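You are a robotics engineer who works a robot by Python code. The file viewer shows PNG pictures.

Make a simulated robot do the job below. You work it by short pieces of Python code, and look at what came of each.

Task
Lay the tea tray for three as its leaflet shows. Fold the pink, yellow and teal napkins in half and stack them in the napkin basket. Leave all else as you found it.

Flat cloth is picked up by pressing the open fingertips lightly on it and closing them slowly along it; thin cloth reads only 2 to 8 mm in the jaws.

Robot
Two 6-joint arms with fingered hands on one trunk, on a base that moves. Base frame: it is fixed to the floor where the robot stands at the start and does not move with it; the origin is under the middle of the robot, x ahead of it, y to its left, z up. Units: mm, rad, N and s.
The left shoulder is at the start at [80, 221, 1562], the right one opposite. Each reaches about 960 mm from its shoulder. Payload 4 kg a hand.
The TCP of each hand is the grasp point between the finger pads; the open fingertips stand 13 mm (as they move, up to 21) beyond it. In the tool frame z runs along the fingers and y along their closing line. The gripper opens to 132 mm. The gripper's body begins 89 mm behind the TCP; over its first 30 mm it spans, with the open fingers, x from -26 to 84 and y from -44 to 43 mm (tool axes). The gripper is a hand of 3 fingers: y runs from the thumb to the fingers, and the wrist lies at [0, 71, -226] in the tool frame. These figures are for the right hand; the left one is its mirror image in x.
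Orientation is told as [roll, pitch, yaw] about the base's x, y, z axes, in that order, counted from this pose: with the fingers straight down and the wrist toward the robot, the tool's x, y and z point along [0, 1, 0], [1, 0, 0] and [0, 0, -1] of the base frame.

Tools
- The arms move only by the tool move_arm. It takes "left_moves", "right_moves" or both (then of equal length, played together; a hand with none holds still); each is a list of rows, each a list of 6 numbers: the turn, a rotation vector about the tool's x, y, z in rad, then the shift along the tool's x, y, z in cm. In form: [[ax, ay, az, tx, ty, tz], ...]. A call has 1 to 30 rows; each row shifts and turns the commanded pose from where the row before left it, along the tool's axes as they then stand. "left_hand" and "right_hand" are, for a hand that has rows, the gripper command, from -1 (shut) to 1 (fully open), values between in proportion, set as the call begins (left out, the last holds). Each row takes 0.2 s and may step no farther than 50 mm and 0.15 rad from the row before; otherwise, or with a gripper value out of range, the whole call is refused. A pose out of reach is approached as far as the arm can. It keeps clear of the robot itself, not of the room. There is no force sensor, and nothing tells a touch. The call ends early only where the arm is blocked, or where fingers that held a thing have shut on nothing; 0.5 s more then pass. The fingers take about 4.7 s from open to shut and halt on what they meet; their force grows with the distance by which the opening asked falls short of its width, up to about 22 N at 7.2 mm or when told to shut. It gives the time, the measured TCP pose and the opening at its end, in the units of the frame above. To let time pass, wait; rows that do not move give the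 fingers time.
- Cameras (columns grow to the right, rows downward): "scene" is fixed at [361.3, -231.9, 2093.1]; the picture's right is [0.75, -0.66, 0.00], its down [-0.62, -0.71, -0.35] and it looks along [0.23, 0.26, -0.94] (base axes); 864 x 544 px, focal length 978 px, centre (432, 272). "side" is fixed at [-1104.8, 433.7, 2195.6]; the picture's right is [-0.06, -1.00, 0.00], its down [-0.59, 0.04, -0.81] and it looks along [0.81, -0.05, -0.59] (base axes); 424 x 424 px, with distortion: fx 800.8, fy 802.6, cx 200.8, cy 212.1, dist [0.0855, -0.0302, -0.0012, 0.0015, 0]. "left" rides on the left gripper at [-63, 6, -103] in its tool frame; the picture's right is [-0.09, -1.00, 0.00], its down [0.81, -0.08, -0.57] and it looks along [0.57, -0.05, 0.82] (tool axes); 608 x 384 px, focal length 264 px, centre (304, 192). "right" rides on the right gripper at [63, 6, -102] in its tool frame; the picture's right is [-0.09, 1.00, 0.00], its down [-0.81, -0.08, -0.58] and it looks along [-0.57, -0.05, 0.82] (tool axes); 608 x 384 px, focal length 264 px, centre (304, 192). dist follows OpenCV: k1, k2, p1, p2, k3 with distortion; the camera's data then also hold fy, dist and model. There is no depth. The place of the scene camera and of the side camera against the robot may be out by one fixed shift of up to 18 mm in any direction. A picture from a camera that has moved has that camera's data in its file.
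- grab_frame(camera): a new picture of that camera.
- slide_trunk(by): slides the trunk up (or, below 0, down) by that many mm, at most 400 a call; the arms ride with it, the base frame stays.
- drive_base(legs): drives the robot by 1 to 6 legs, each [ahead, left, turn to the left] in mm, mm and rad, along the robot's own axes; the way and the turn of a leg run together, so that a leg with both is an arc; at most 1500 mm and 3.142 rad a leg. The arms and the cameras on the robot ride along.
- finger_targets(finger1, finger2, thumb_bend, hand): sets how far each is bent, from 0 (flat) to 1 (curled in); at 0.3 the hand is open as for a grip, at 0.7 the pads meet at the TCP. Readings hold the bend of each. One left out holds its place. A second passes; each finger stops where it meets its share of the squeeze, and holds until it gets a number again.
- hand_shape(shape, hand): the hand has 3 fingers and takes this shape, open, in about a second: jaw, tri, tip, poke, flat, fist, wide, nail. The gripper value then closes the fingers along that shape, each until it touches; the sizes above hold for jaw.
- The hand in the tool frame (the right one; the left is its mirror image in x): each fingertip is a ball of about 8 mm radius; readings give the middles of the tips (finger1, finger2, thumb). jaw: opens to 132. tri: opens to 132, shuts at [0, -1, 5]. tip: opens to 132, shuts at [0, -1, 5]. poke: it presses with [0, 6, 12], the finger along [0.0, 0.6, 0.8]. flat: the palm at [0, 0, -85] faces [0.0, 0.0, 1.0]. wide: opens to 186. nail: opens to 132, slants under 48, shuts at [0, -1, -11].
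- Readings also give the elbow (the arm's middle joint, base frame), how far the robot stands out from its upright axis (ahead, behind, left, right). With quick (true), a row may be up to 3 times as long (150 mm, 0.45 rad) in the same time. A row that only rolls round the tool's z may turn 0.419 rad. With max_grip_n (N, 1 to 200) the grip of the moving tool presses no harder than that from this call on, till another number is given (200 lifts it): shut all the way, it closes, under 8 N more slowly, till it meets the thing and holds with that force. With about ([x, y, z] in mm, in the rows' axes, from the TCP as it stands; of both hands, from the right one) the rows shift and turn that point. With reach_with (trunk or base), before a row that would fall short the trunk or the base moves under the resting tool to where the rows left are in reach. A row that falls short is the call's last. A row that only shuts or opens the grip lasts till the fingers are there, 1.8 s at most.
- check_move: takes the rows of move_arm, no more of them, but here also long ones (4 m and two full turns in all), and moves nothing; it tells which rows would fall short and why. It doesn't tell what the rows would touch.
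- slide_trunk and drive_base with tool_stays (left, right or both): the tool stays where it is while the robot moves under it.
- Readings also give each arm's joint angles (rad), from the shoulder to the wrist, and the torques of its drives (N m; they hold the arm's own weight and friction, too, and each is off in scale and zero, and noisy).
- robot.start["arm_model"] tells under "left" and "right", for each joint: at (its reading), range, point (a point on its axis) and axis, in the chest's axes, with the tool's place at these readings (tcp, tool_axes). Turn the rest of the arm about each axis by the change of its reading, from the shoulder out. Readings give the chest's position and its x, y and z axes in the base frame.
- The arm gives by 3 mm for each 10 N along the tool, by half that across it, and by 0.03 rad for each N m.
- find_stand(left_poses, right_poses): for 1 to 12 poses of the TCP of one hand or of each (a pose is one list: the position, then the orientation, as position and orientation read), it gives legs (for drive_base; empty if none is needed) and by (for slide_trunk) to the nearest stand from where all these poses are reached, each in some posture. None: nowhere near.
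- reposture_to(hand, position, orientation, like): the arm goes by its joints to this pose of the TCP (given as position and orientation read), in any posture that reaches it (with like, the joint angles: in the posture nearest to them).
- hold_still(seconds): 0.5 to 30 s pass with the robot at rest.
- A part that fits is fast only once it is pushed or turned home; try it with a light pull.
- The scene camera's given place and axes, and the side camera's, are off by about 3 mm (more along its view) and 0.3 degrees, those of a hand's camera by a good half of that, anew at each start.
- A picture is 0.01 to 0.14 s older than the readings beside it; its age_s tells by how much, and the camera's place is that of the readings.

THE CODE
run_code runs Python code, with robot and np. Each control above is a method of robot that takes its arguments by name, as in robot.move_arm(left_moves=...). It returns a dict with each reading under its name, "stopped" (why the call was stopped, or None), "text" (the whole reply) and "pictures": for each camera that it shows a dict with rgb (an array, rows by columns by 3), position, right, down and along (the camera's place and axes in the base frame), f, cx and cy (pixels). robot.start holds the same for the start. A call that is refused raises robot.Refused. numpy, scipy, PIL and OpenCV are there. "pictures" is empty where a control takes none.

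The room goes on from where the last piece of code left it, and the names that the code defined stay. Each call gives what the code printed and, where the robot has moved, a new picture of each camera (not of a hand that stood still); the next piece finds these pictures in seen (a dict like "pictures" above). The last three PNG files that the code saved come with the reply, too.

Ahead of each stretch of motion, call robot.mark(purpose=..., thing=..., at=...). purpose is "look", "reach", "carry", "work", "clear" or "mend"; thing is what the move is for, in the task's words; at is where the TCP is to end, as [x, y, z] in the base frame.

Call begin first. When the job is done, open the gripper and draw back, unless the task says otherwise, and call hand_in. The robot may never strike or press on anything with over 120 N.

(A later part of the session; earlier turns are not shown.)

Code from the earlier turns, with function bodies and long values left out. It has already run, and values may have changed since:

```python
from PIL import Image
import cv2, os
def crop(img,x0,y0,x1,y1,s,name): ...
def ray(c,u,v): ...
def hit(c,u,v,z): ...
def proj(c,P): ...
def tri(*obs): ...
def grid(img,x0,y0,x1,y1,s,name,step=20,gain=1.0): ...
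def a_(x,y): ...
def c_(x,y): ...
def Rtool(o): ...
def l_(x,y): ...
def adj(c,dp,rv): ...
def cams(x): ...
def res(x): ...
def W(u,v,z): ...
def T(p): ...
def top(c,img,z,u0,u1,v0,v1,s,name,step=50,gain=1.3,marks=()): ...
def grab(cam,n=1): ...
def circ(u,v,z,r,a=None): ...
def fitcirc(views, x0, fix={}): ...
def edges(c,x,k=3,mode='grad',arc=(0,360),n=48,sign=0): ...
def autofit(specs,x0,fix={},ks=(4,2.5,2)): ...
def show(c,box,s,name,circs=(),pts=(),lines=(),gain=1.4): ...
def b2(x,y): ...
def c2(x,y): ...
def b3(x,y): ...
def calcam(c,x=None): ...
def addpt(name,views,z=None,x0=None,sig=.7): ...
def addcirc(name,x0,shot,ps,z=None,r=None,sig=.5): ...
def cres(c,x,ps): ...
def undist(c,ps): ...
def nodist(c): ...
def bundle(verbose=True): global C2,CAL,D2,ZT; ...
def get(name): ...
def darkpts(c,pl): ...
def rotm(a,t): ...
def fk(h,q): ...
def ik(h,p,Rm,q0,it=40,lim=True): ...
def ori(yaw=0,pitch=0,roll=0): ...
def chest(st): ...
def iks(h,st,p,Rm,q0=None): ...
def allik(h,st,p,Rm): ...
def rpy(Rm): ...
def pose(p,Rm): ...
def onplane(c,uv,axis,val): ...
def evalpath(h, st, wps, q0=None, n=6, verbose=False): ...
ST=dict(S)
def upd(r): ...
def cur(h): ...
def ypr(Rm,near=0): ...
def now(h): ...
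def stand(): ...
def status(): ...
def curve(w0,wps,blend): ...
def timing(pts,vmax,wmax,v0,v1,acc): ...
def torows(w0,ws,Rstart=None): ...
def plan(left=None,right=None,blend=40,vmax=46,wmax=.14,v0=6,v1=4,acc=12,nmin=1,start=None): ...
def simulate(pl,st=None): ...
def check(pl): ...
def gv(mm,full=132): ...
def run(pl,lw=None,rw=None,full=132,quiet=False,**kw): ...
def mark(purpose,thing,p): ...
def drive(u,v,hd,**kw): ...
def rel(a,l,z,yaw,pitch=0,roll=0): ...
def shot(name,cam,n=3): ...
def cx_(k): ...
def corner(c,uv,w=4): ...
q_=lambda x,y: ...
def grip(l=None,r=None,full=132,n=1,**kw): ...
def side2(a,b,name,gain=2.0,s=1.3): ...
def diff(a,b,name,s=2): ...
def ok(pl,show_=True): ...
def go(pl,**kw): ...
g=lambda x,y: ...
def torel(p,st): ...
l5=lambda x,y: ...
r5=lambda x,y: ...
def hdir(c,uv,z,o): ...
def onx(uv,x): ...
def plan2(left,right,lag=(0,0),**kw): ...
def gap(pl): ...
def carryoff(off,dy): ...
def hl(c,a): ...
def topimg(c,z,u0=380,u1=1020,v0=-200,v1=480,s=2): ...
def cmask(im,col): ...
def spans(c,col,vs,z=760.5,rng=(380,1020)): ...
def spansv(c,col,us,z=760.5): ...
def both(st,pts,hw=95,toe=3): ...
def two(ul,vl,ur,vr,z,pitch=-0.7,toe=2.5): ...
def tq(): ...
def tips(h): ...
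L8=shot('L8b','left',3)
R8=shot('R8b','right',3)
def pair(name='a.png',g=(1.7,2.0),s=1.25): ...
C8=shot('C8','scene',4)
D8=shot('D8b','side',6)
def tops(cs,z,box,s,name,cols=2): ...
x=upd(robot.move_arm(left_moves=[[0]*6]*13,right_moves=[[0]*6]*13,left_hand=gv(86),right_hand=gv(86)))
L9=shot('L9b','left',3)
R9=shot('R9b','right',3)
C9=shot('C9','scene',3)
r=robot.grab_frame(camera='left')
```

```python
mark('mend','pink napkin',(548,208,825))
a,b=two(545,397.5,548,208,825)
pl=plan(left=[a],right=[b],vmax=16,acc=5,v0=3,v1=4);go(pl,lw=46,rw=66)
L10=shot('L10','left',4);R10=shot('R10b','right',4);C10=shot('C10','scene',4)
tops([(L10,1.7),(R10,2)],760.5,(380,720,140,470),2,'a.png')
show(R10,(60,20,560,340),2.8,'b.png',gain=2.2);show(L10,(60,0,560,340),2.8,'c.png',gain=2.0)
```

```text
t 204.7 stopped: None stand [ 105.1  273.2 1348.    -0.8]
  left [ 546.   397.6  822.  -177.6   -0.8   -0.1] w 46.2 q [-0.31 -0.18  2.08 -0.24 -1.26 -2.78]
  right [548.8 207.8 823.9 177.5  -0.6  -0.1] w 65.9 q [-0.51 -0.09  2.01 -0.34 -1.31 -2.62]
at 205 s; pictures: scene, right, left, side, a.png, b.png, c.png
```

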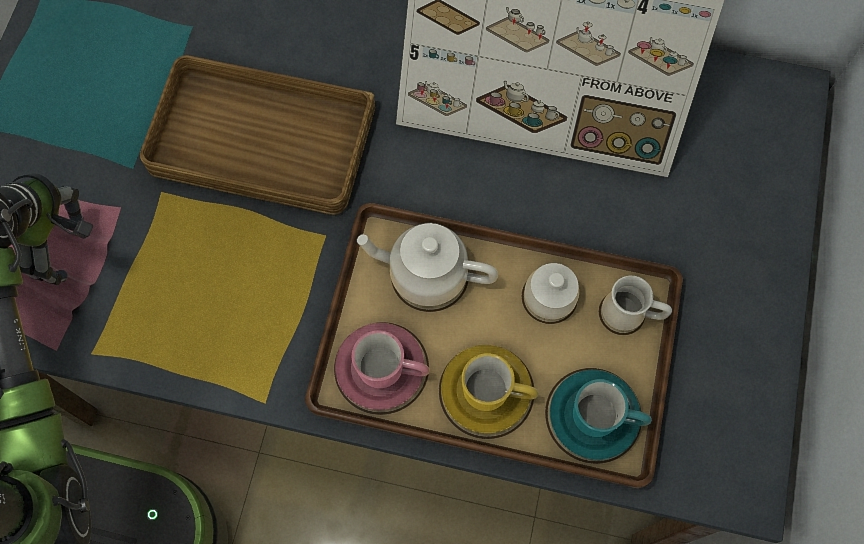

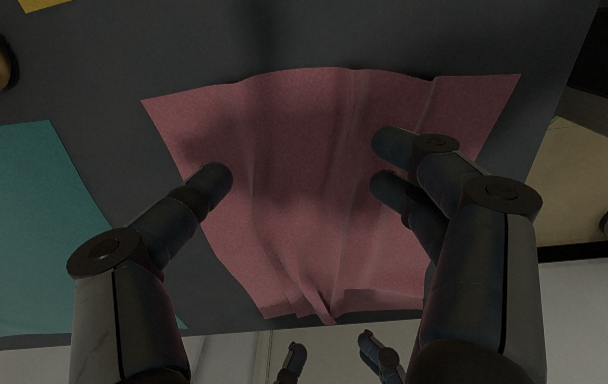

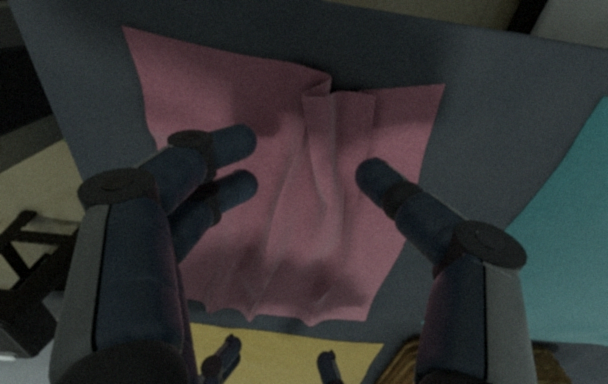

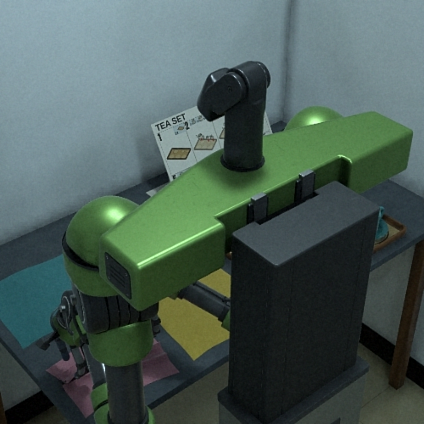

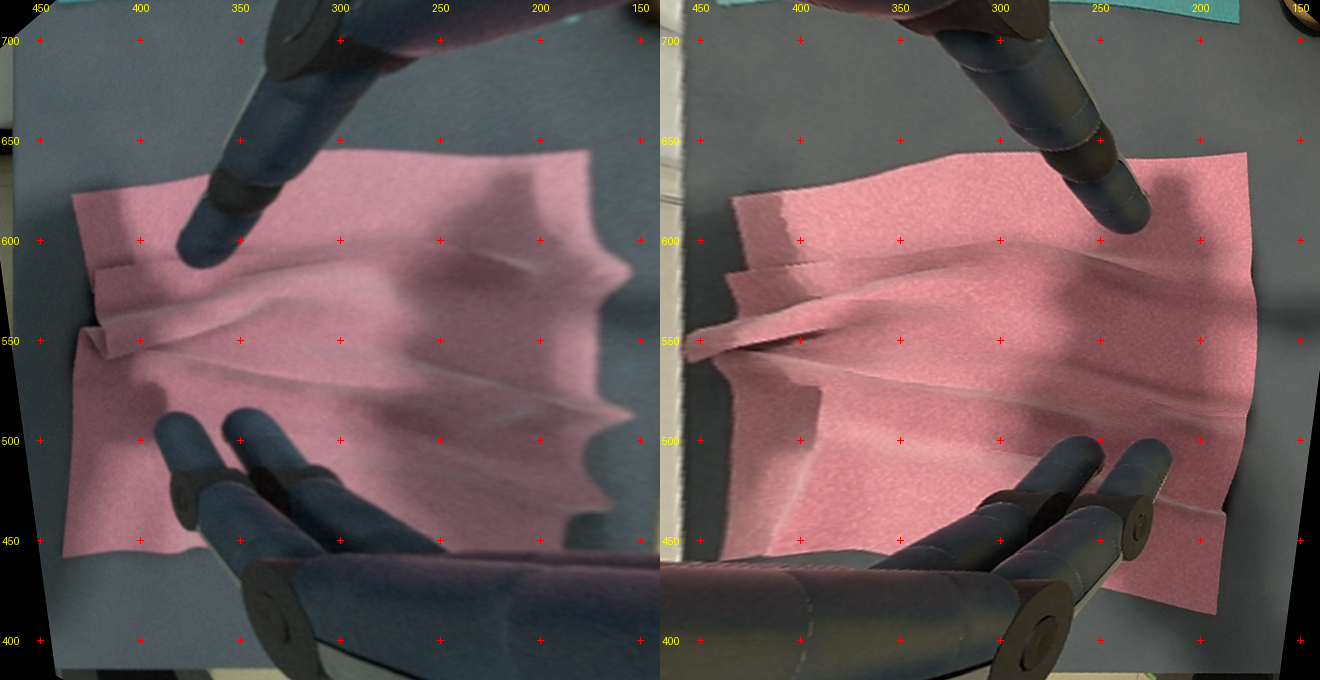

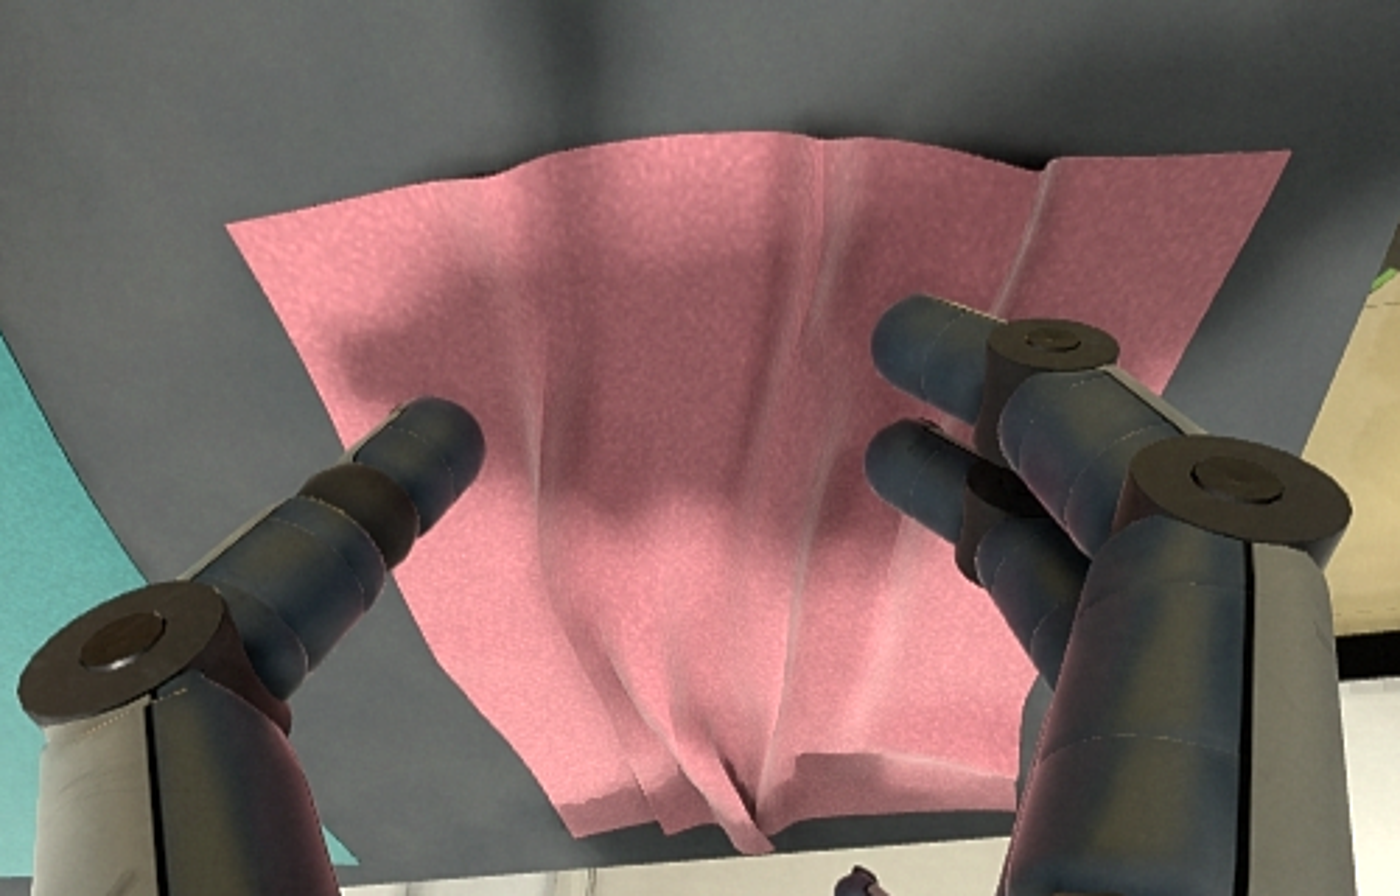

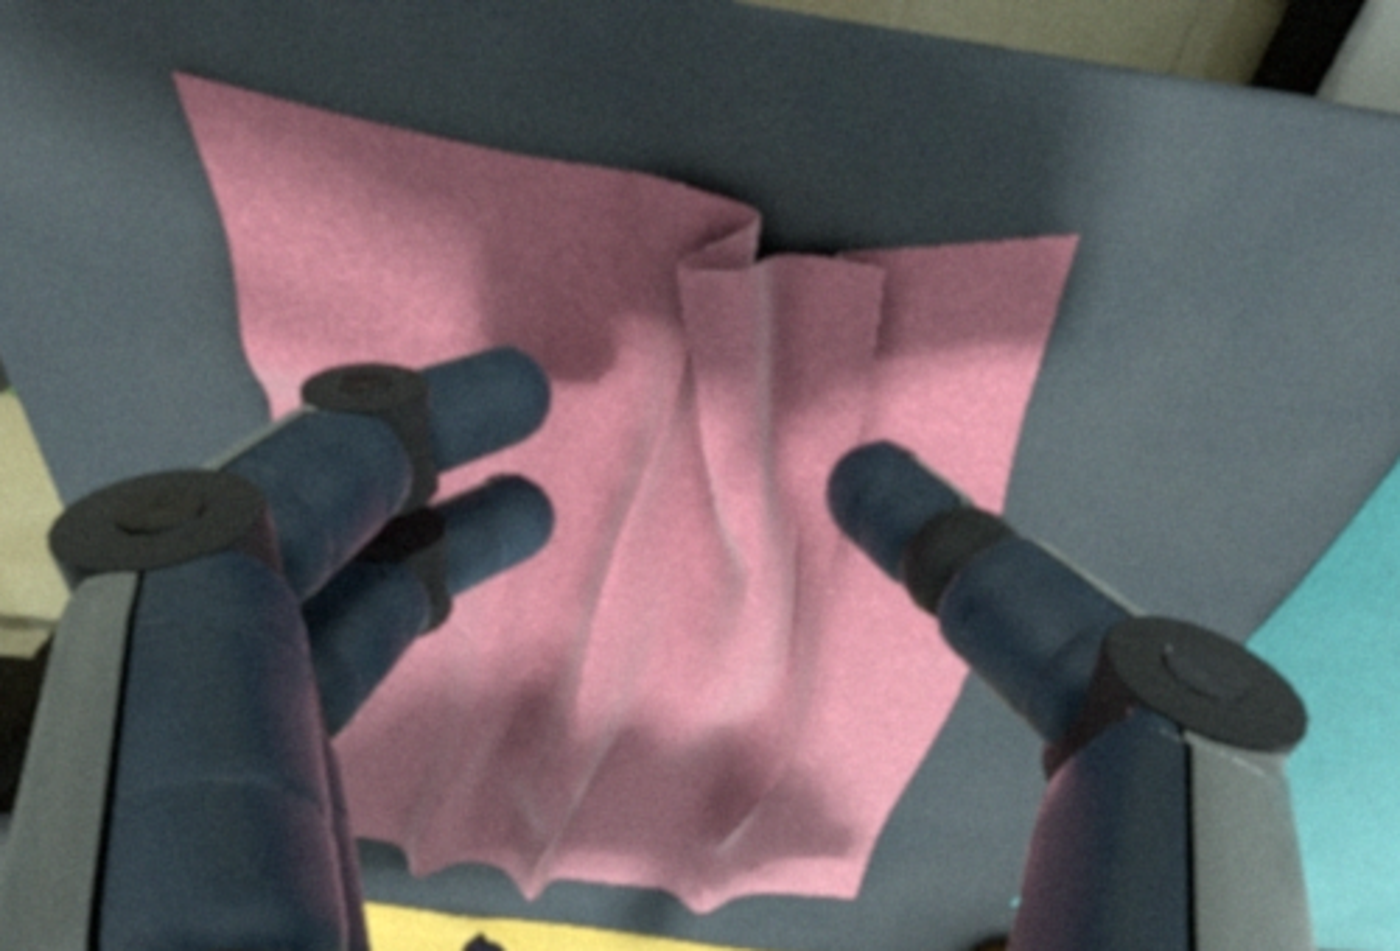

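```python
import time
lq=lambda x,y:(60+x/2.8-.5,y/2.8-.5);rq=lambda x,y:(60+x/2.8-.5,20+y/2.8-.5)
def t2(a,b): 
    p,e=tri((L10,*lq(*a)),(R10,*rq(*b)));return T(p).round(1),e
print('crest',t2((680,268),(772,850)),t2((752,267),(742,852)),'near fold',t2((758,215),(757,822)),'far pleat',t2((882,267),(668,834)))
print('right ridges',t2((703,912),(492,175)),t2((533,897),(822,141)),t2((420,876),(1043,170)))
print('corners',t2((1078,236),(577,837)),t2((857,895),(226,225)))
```

```text
crest (array([540.4, 421.4, 778.9]), [0.5, 0.5]) (array([553. , 423.2, 778. ]), [1.6, 1.6]) near fold (array([550.1, 429.6, 763.1]), [5.4, 5.4]) far pleat (array([581.2, 424.3, 767.8]), [0.9, 0.9])
right ridges (array([581.3, 173. , 769. ]), [1.1, 1.1]) (array([514.4, 175.1, 770.4]), [0.8, 0.8]) (array([471.6, 185.9, 772.3]), [1.5, 1.5])
corners (array([621.5, 434.3, 760.5]), [1.1, 1.1]) (array([645.5, 177.3, 758.9]), [0.5, 0.5])
at 205 s; pictures: none, as the robot has not moved
```

```python
mark('reach','pink napkin',(528,206,774))
a,b=two(552,402,528,206,781)
pl=plan(left=[(552,402,800,*a[3:]),a],right=[(528,206,800,*b[3:]),b],vmax=14,acc=5,v1=3,blend=12);go(pl,lw=36,rw=46,quiet=True);print(tq())
pl=plan(left=[(552,402,775,*a[3:])],right=[(528,206,773.6,*b[3:])],vmax=3,acc=3,v0=3,v1=2);go(pl);print(tq());print(tips('left'),tips('right'))
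pair('a.png')
mark('work','pink napkin',(528,206,774))
grip(l=0,r=0,max_grip_n=7);print(tq());print(tips('left'),tips('right'))
L11=shot('L11','left',3);R11=shot('R11b','right',3)
tops([(L11,1.7),(R11,2)],760.5,(380,720,140,470),2,'b.png');pair('c.png')
```

```text
{'left': [0.6, 4.6, 9.4, -0.1, 0.6, 0.1], 'right': [0.5, 7.2, 9.4, -0.1, 0.8, -0.2]}
t 207.2 stopped: None stand [ 105.1  273.2 1348.2   -0.8]
  left [ 552.3  402.2  776.1 -177.6   -0.8   -0.1] w 35.4 q [-0.29 -0.18  1.96 -0.24 -1.13 -2.76]
  right [528.2 206.1 774.8 177.5  -0.6   0.4] w 45.1 q [-0.52 -0.16  1.93 -0.36 -1.18 -2.55]
{'left': [-0.4, 4.3, 8.2, 0.0, 0.3, 0.1], 'right': [0.2, 6.1, 8.2, 0.0, 0.6, -0.2]}
[[526.9 412.9 770.3]
 [527.3 388.9 772. ]
 [579.  402.8 772.5]] [[497.  195.3 769.7]
 [497.2 219.9 770.3]
 [560.1 205.2 770.1]]
t 210.2 stopped: None stand [ 105.1  273.3 1348.    -0.8]
  left [ 552.1  402.2  775.5 -177.6   -0.9   -0.2] w 3.2 q [-0.29 -0.18  1.95 -0.24 -1.13 -2.76]
  right [528.  206.3 773.7 177.5  -0.8   0.3] w 9.7 q [-0.52 -0.16  1.93 -0.37 -1.18 -2.54]
{'left': [-0.3, 4.5, 9.2, -0.2, 0.6, 0.0], 'right': [-0.4, 7.0, 10.0, -0.1, 0.6, -0.2]}
[[549.6 414.5 770.7]
 [551.3 389.8 771.7]
 [567.  402.5 772.4]] [[520.3 194.3 771.2]
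 [528.  218.5 771.1]
 [541.4 205.4 771.7]]
at 210 s; pictures: scene, right, left, side, a.png, b.png, c.png
```

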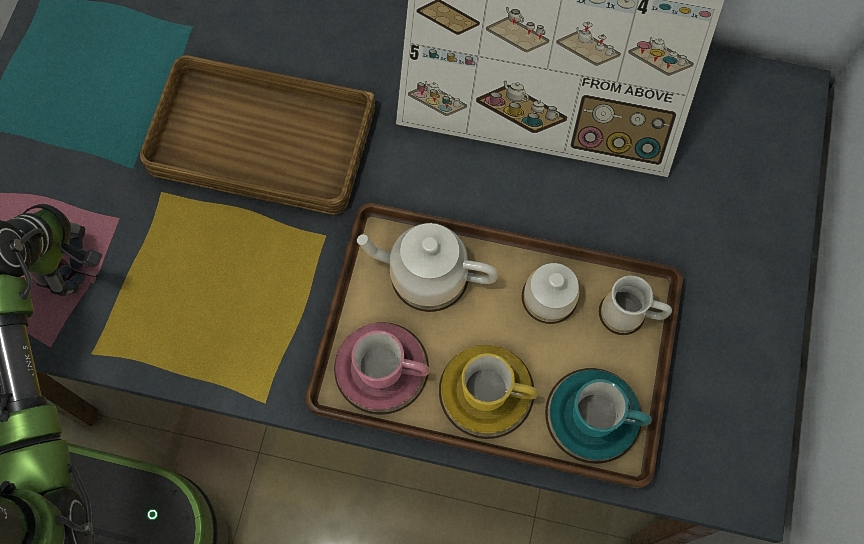

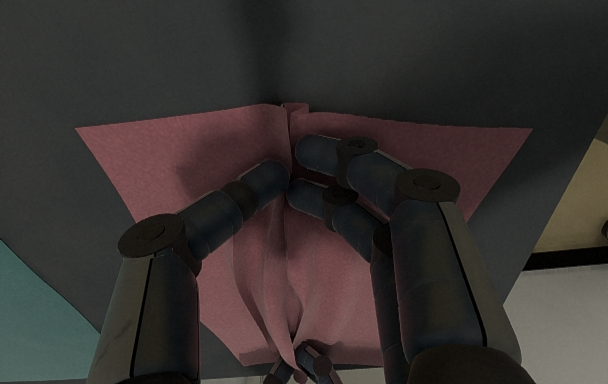

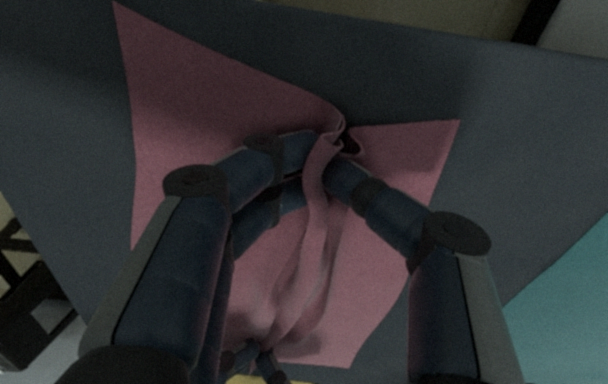

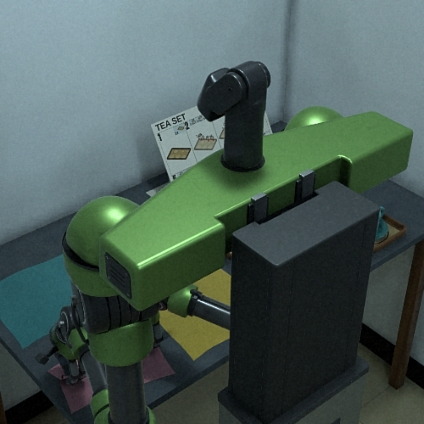

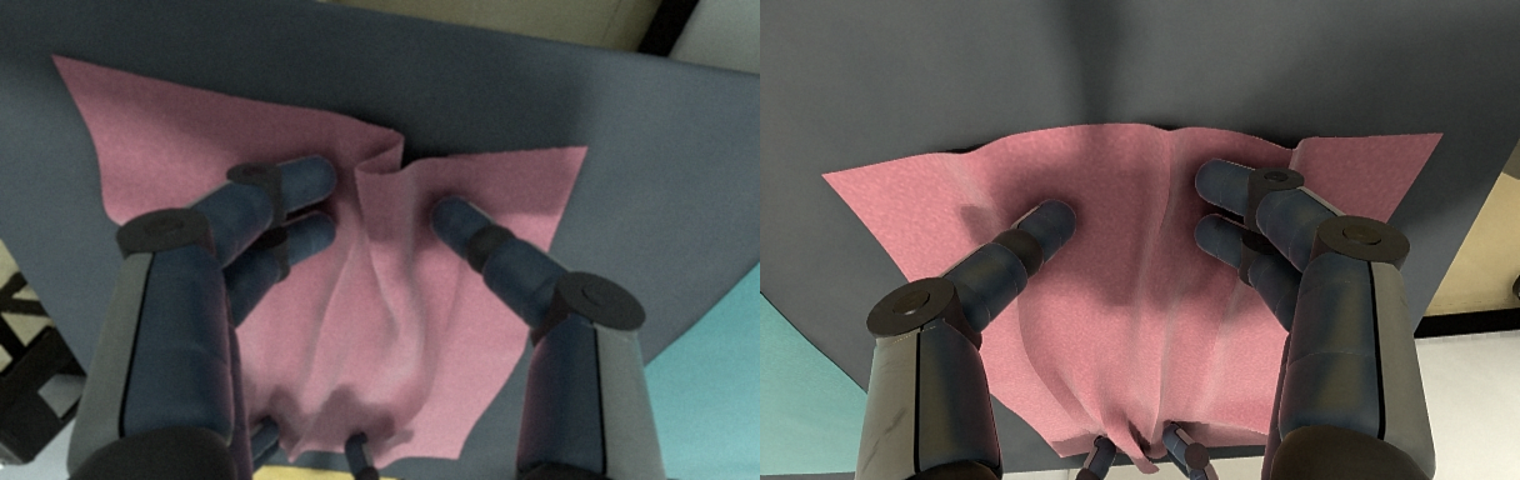

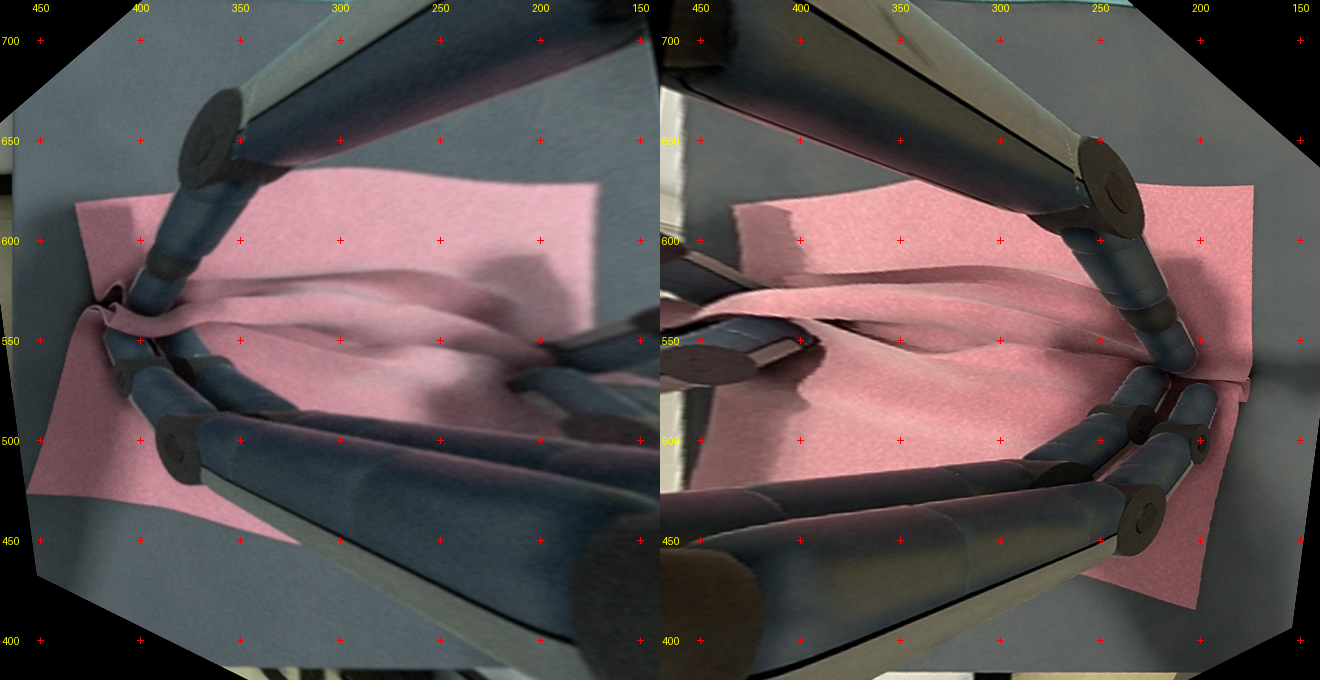

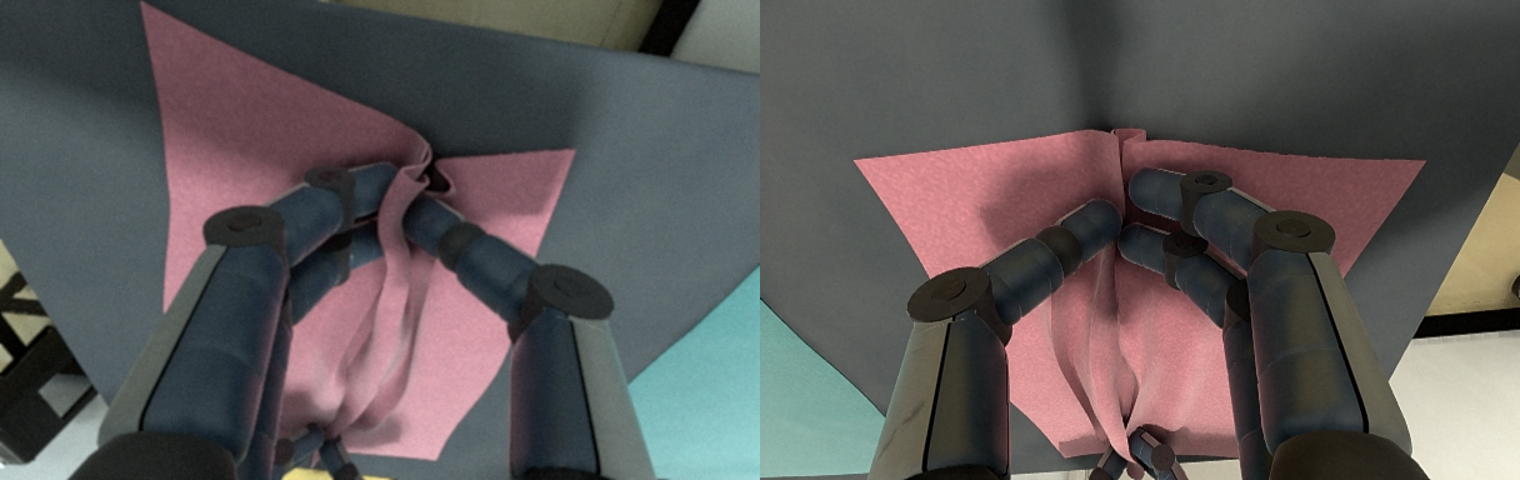

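```python
mark('work','pink napkin',(545,207,915))
a,b=two(548,401,540,207,915)
pl=plan(left=[(552,402,800,*a[3:]),a],right=[(528,206,800,*b[3:]),b],vmax=20,acc=3,v0=3,v1=4,blend=15);go(pl)
L12=shot('L12','left',3);R12=shot('R12b','right',3);C12=shot('C12','scene',3);D12=shot('D12','side',4)
show(R12,(100,20,520,384),2.8,'a.png',gain=2.2);show(L12,(100,20,520,384),2.8,'b.png',gain=2.0)
i1=cv2.resize(C12['rgb'][120:380,0:180],None,fx=3.5,fy=3.5,interpolation=cv2.INTER_CUBIC);i2=cv2.resize(D12['rgb'][260:424,0:180],None,fx=910/164,fy=910/164,interpolation=cv2.INTER_CUBIC)
Image.fromarray(np.clip(np.hstack([i1,i2[:910]])*1.5,0,255).astype(np.uint8)).save('c.png')
```

```text
t 213.4 stopped: None stand [ 105.1  273.2 1348.    -0.8]
  left [ 547.3  400.8  914.  -177.6   -0.9   -0.2] w 3.2 q [-0.3  -0.08  2.28 -0.22 -1.54 -2.86]
  right [539.3 207.2 914.8 177.6  -0.7  -0.1] w 5.9 q [-0.52 -0.02  2.22 -0.34 -1.58 -2.71]
at 214 s; pictures: scene, right, left, side, a.png, b.png, c.png
```

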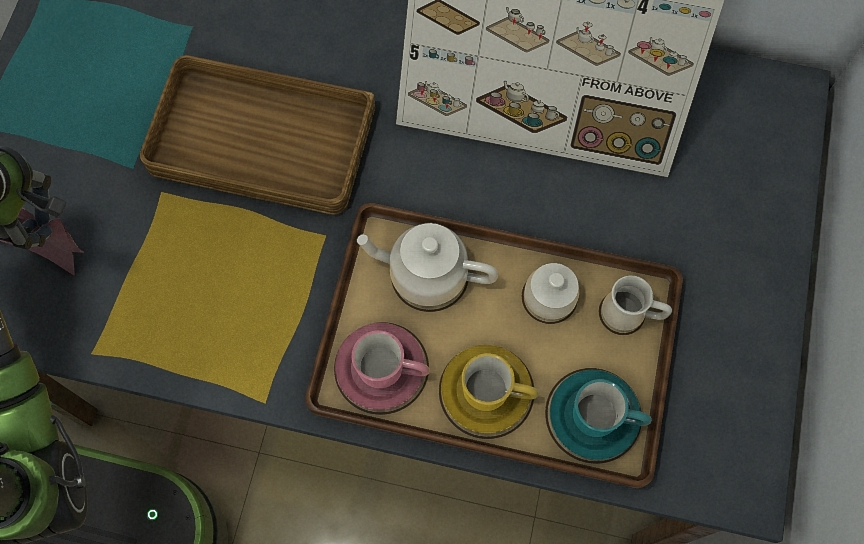

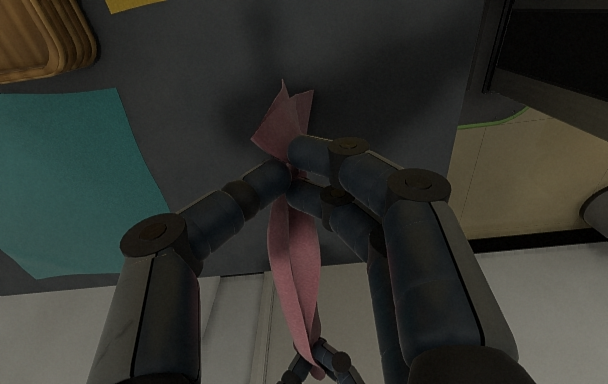

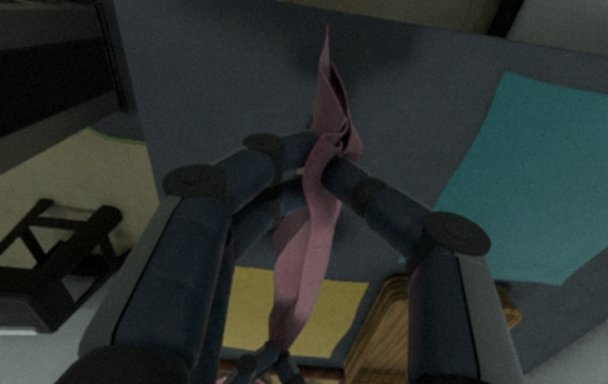

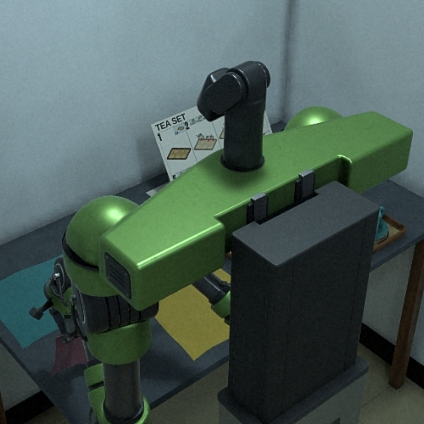

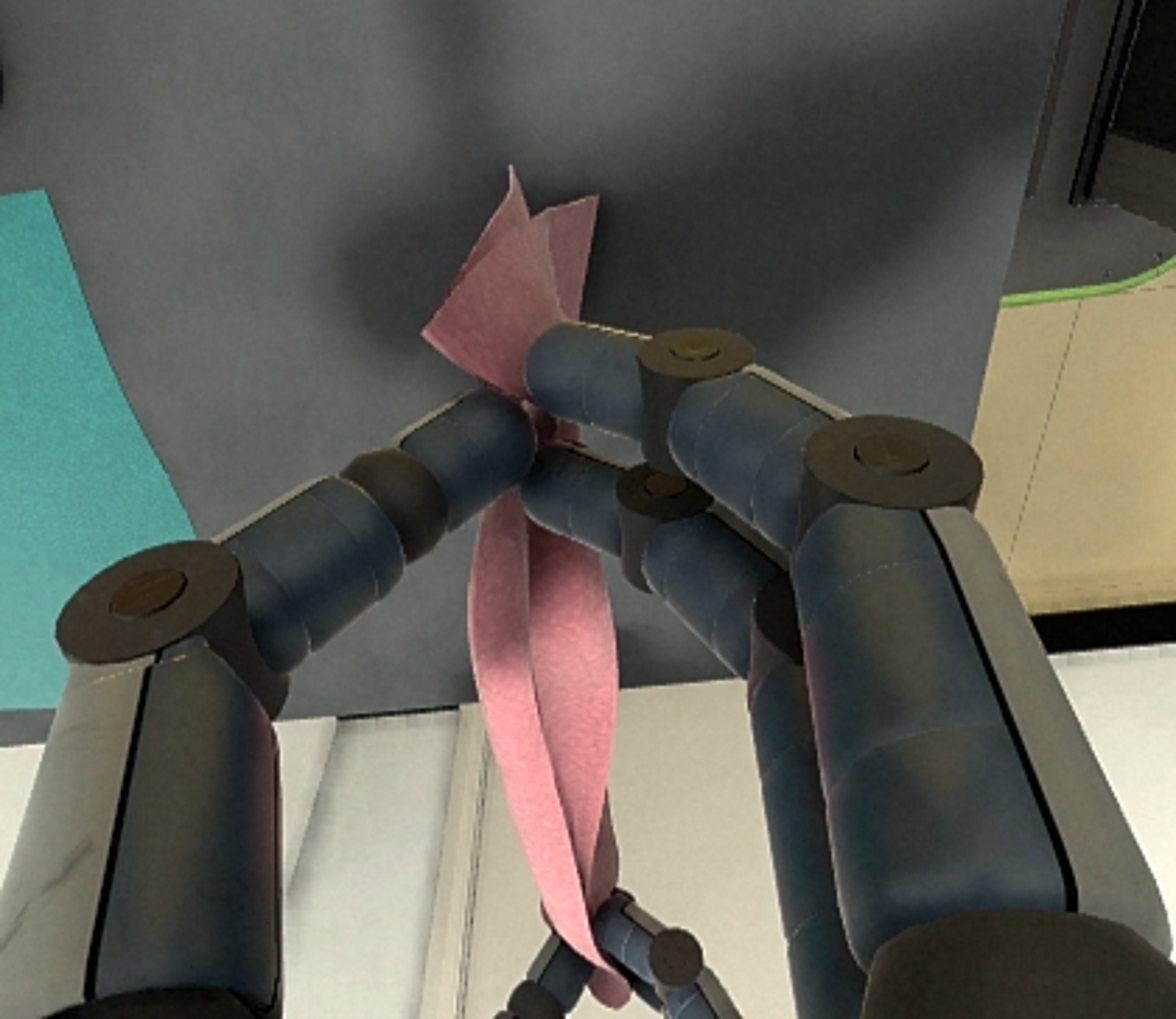

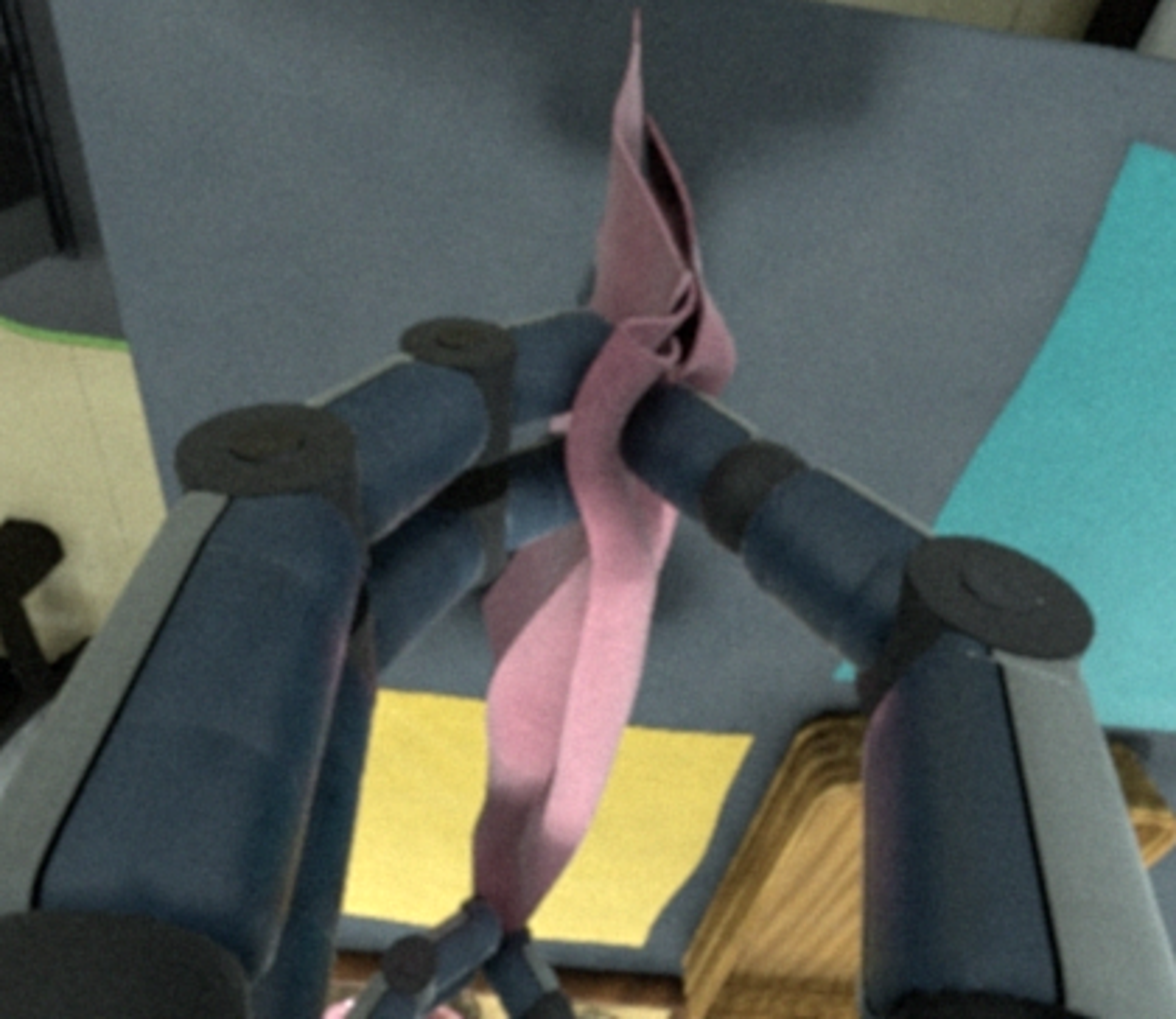

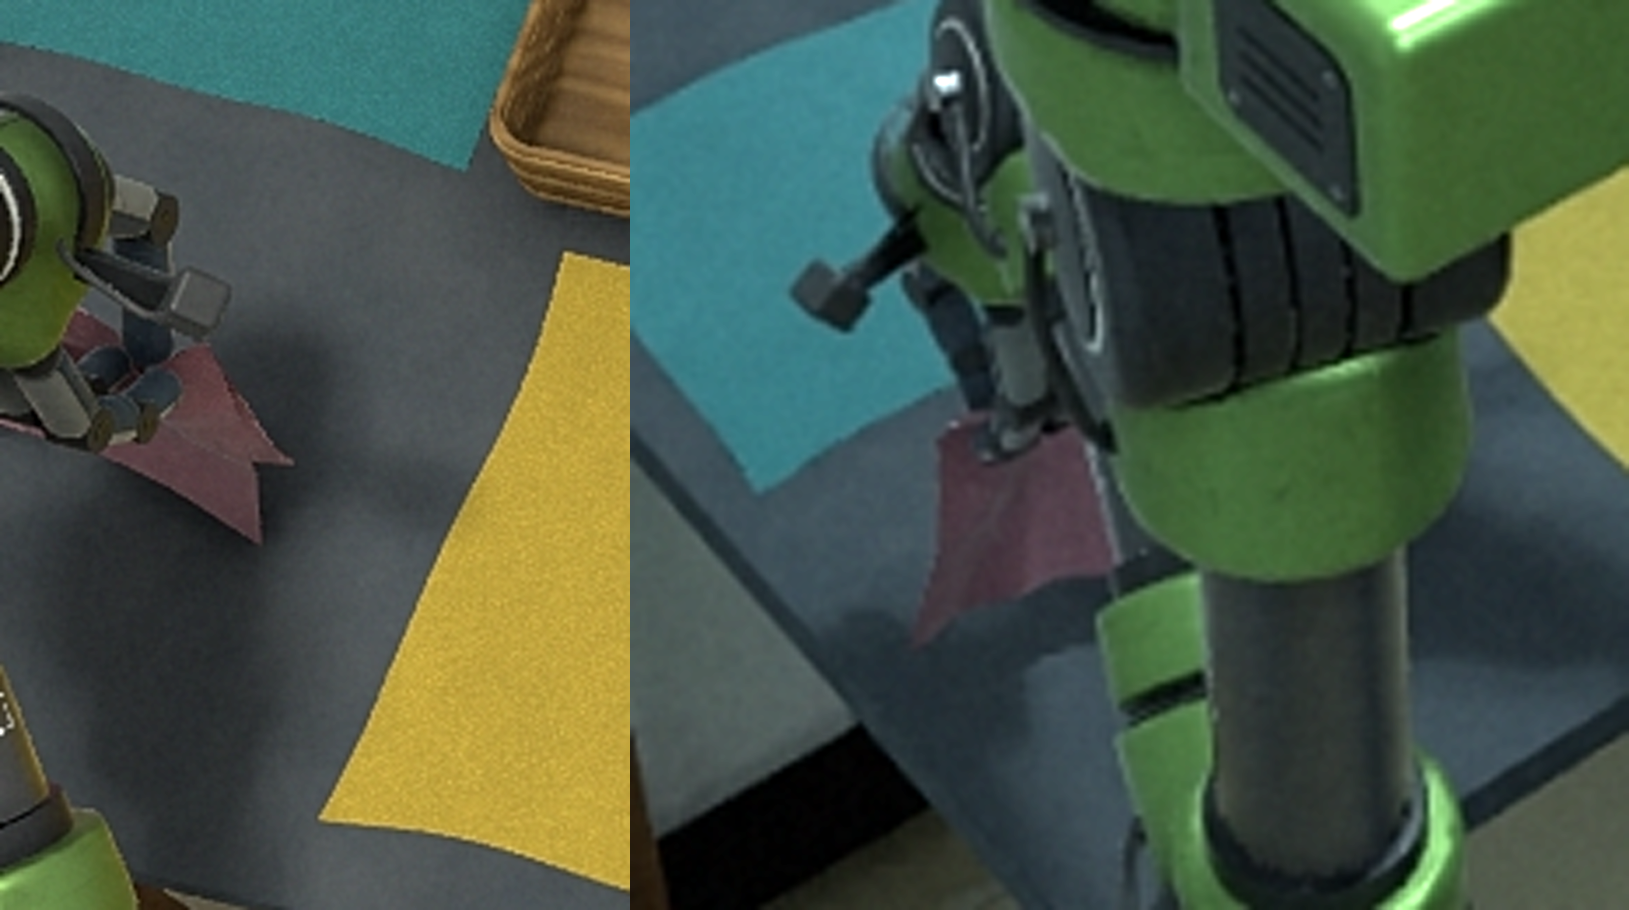

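```python
status()
cs=shot('C13','scene',3); cd=shot('D13','side',3); cl=shot('L13','left',3); cr=shot('R13','right',3)
from PIL import Image
Image.fromarray(np.clip(cs['rgb'],0,255).astype(np.uint8)).save('a.png')
Image.fromarray(np.clip(np.hstack([cl['rgb'],cr['rgb']]),0,255).astype(np.uint8)).save('b.png')
Image.fromarray(np.clip(cd['rgb'],0,255).astype(np.uint8)).resize((1060,1060),Image.LANCZOS).save('c.png')
```

```text
t 213.4 stopped: None stand [ 105.1  273.2 1348.    -0.8]
  left [ 547.3  400.8  914.  -177.6   -0.9   -0.2] w 3.2 q [-0.3  -0.08  2.28 -0.22 -1.54 -2.86]
  right [539.3 207.2 914.8 177.6  -0.7  -0.1] w 5.9 q [-0.52 -0.02  2.22 -0.34 -1.58 -2.71]
at 214 s; pictures: a.png, b.png, c.png
```

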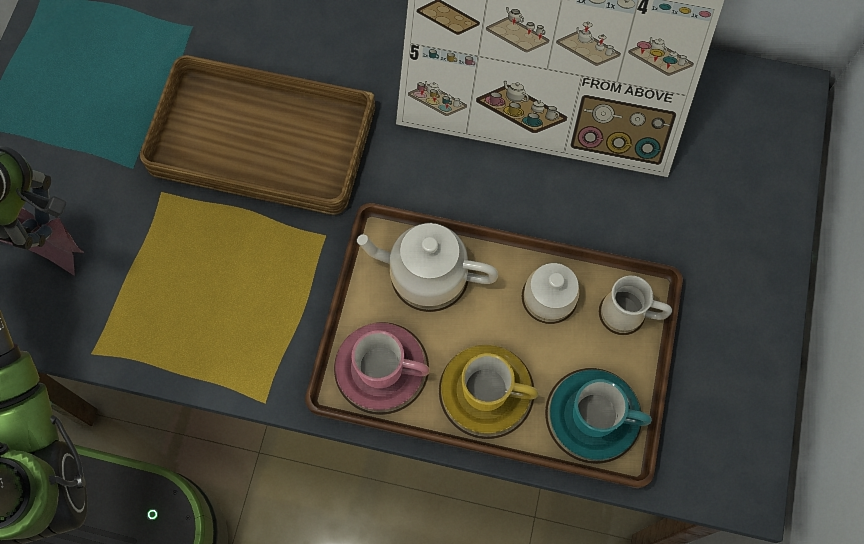

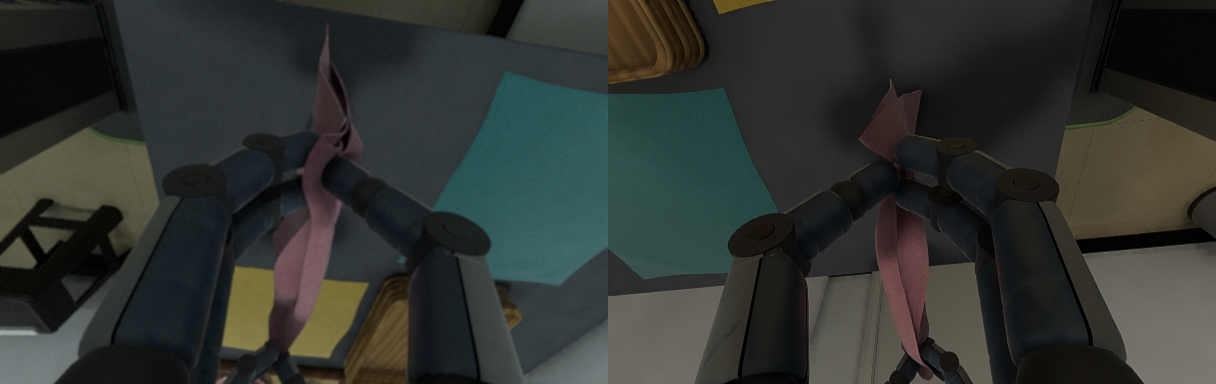

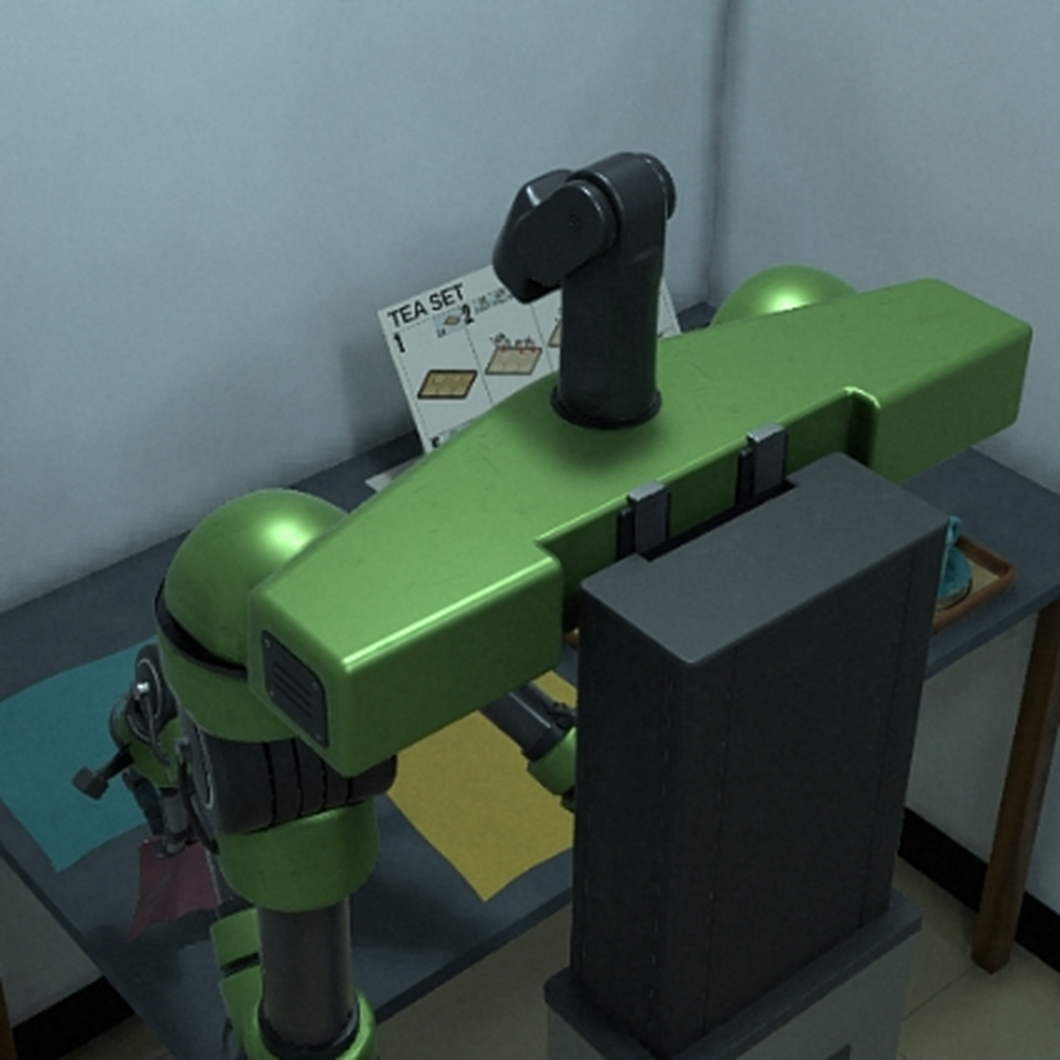

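```python
show(cl,(250,10,410,200),6,'a.png',gain=1.8)
show(cr,(220,50,360,220),6,'b.png',gain=2.2)
show(cs,(0,170,120,300),7,'c.png',gain=2.2)
```

```text
at 214 s; pictures: a.png, b.png, c.png
```

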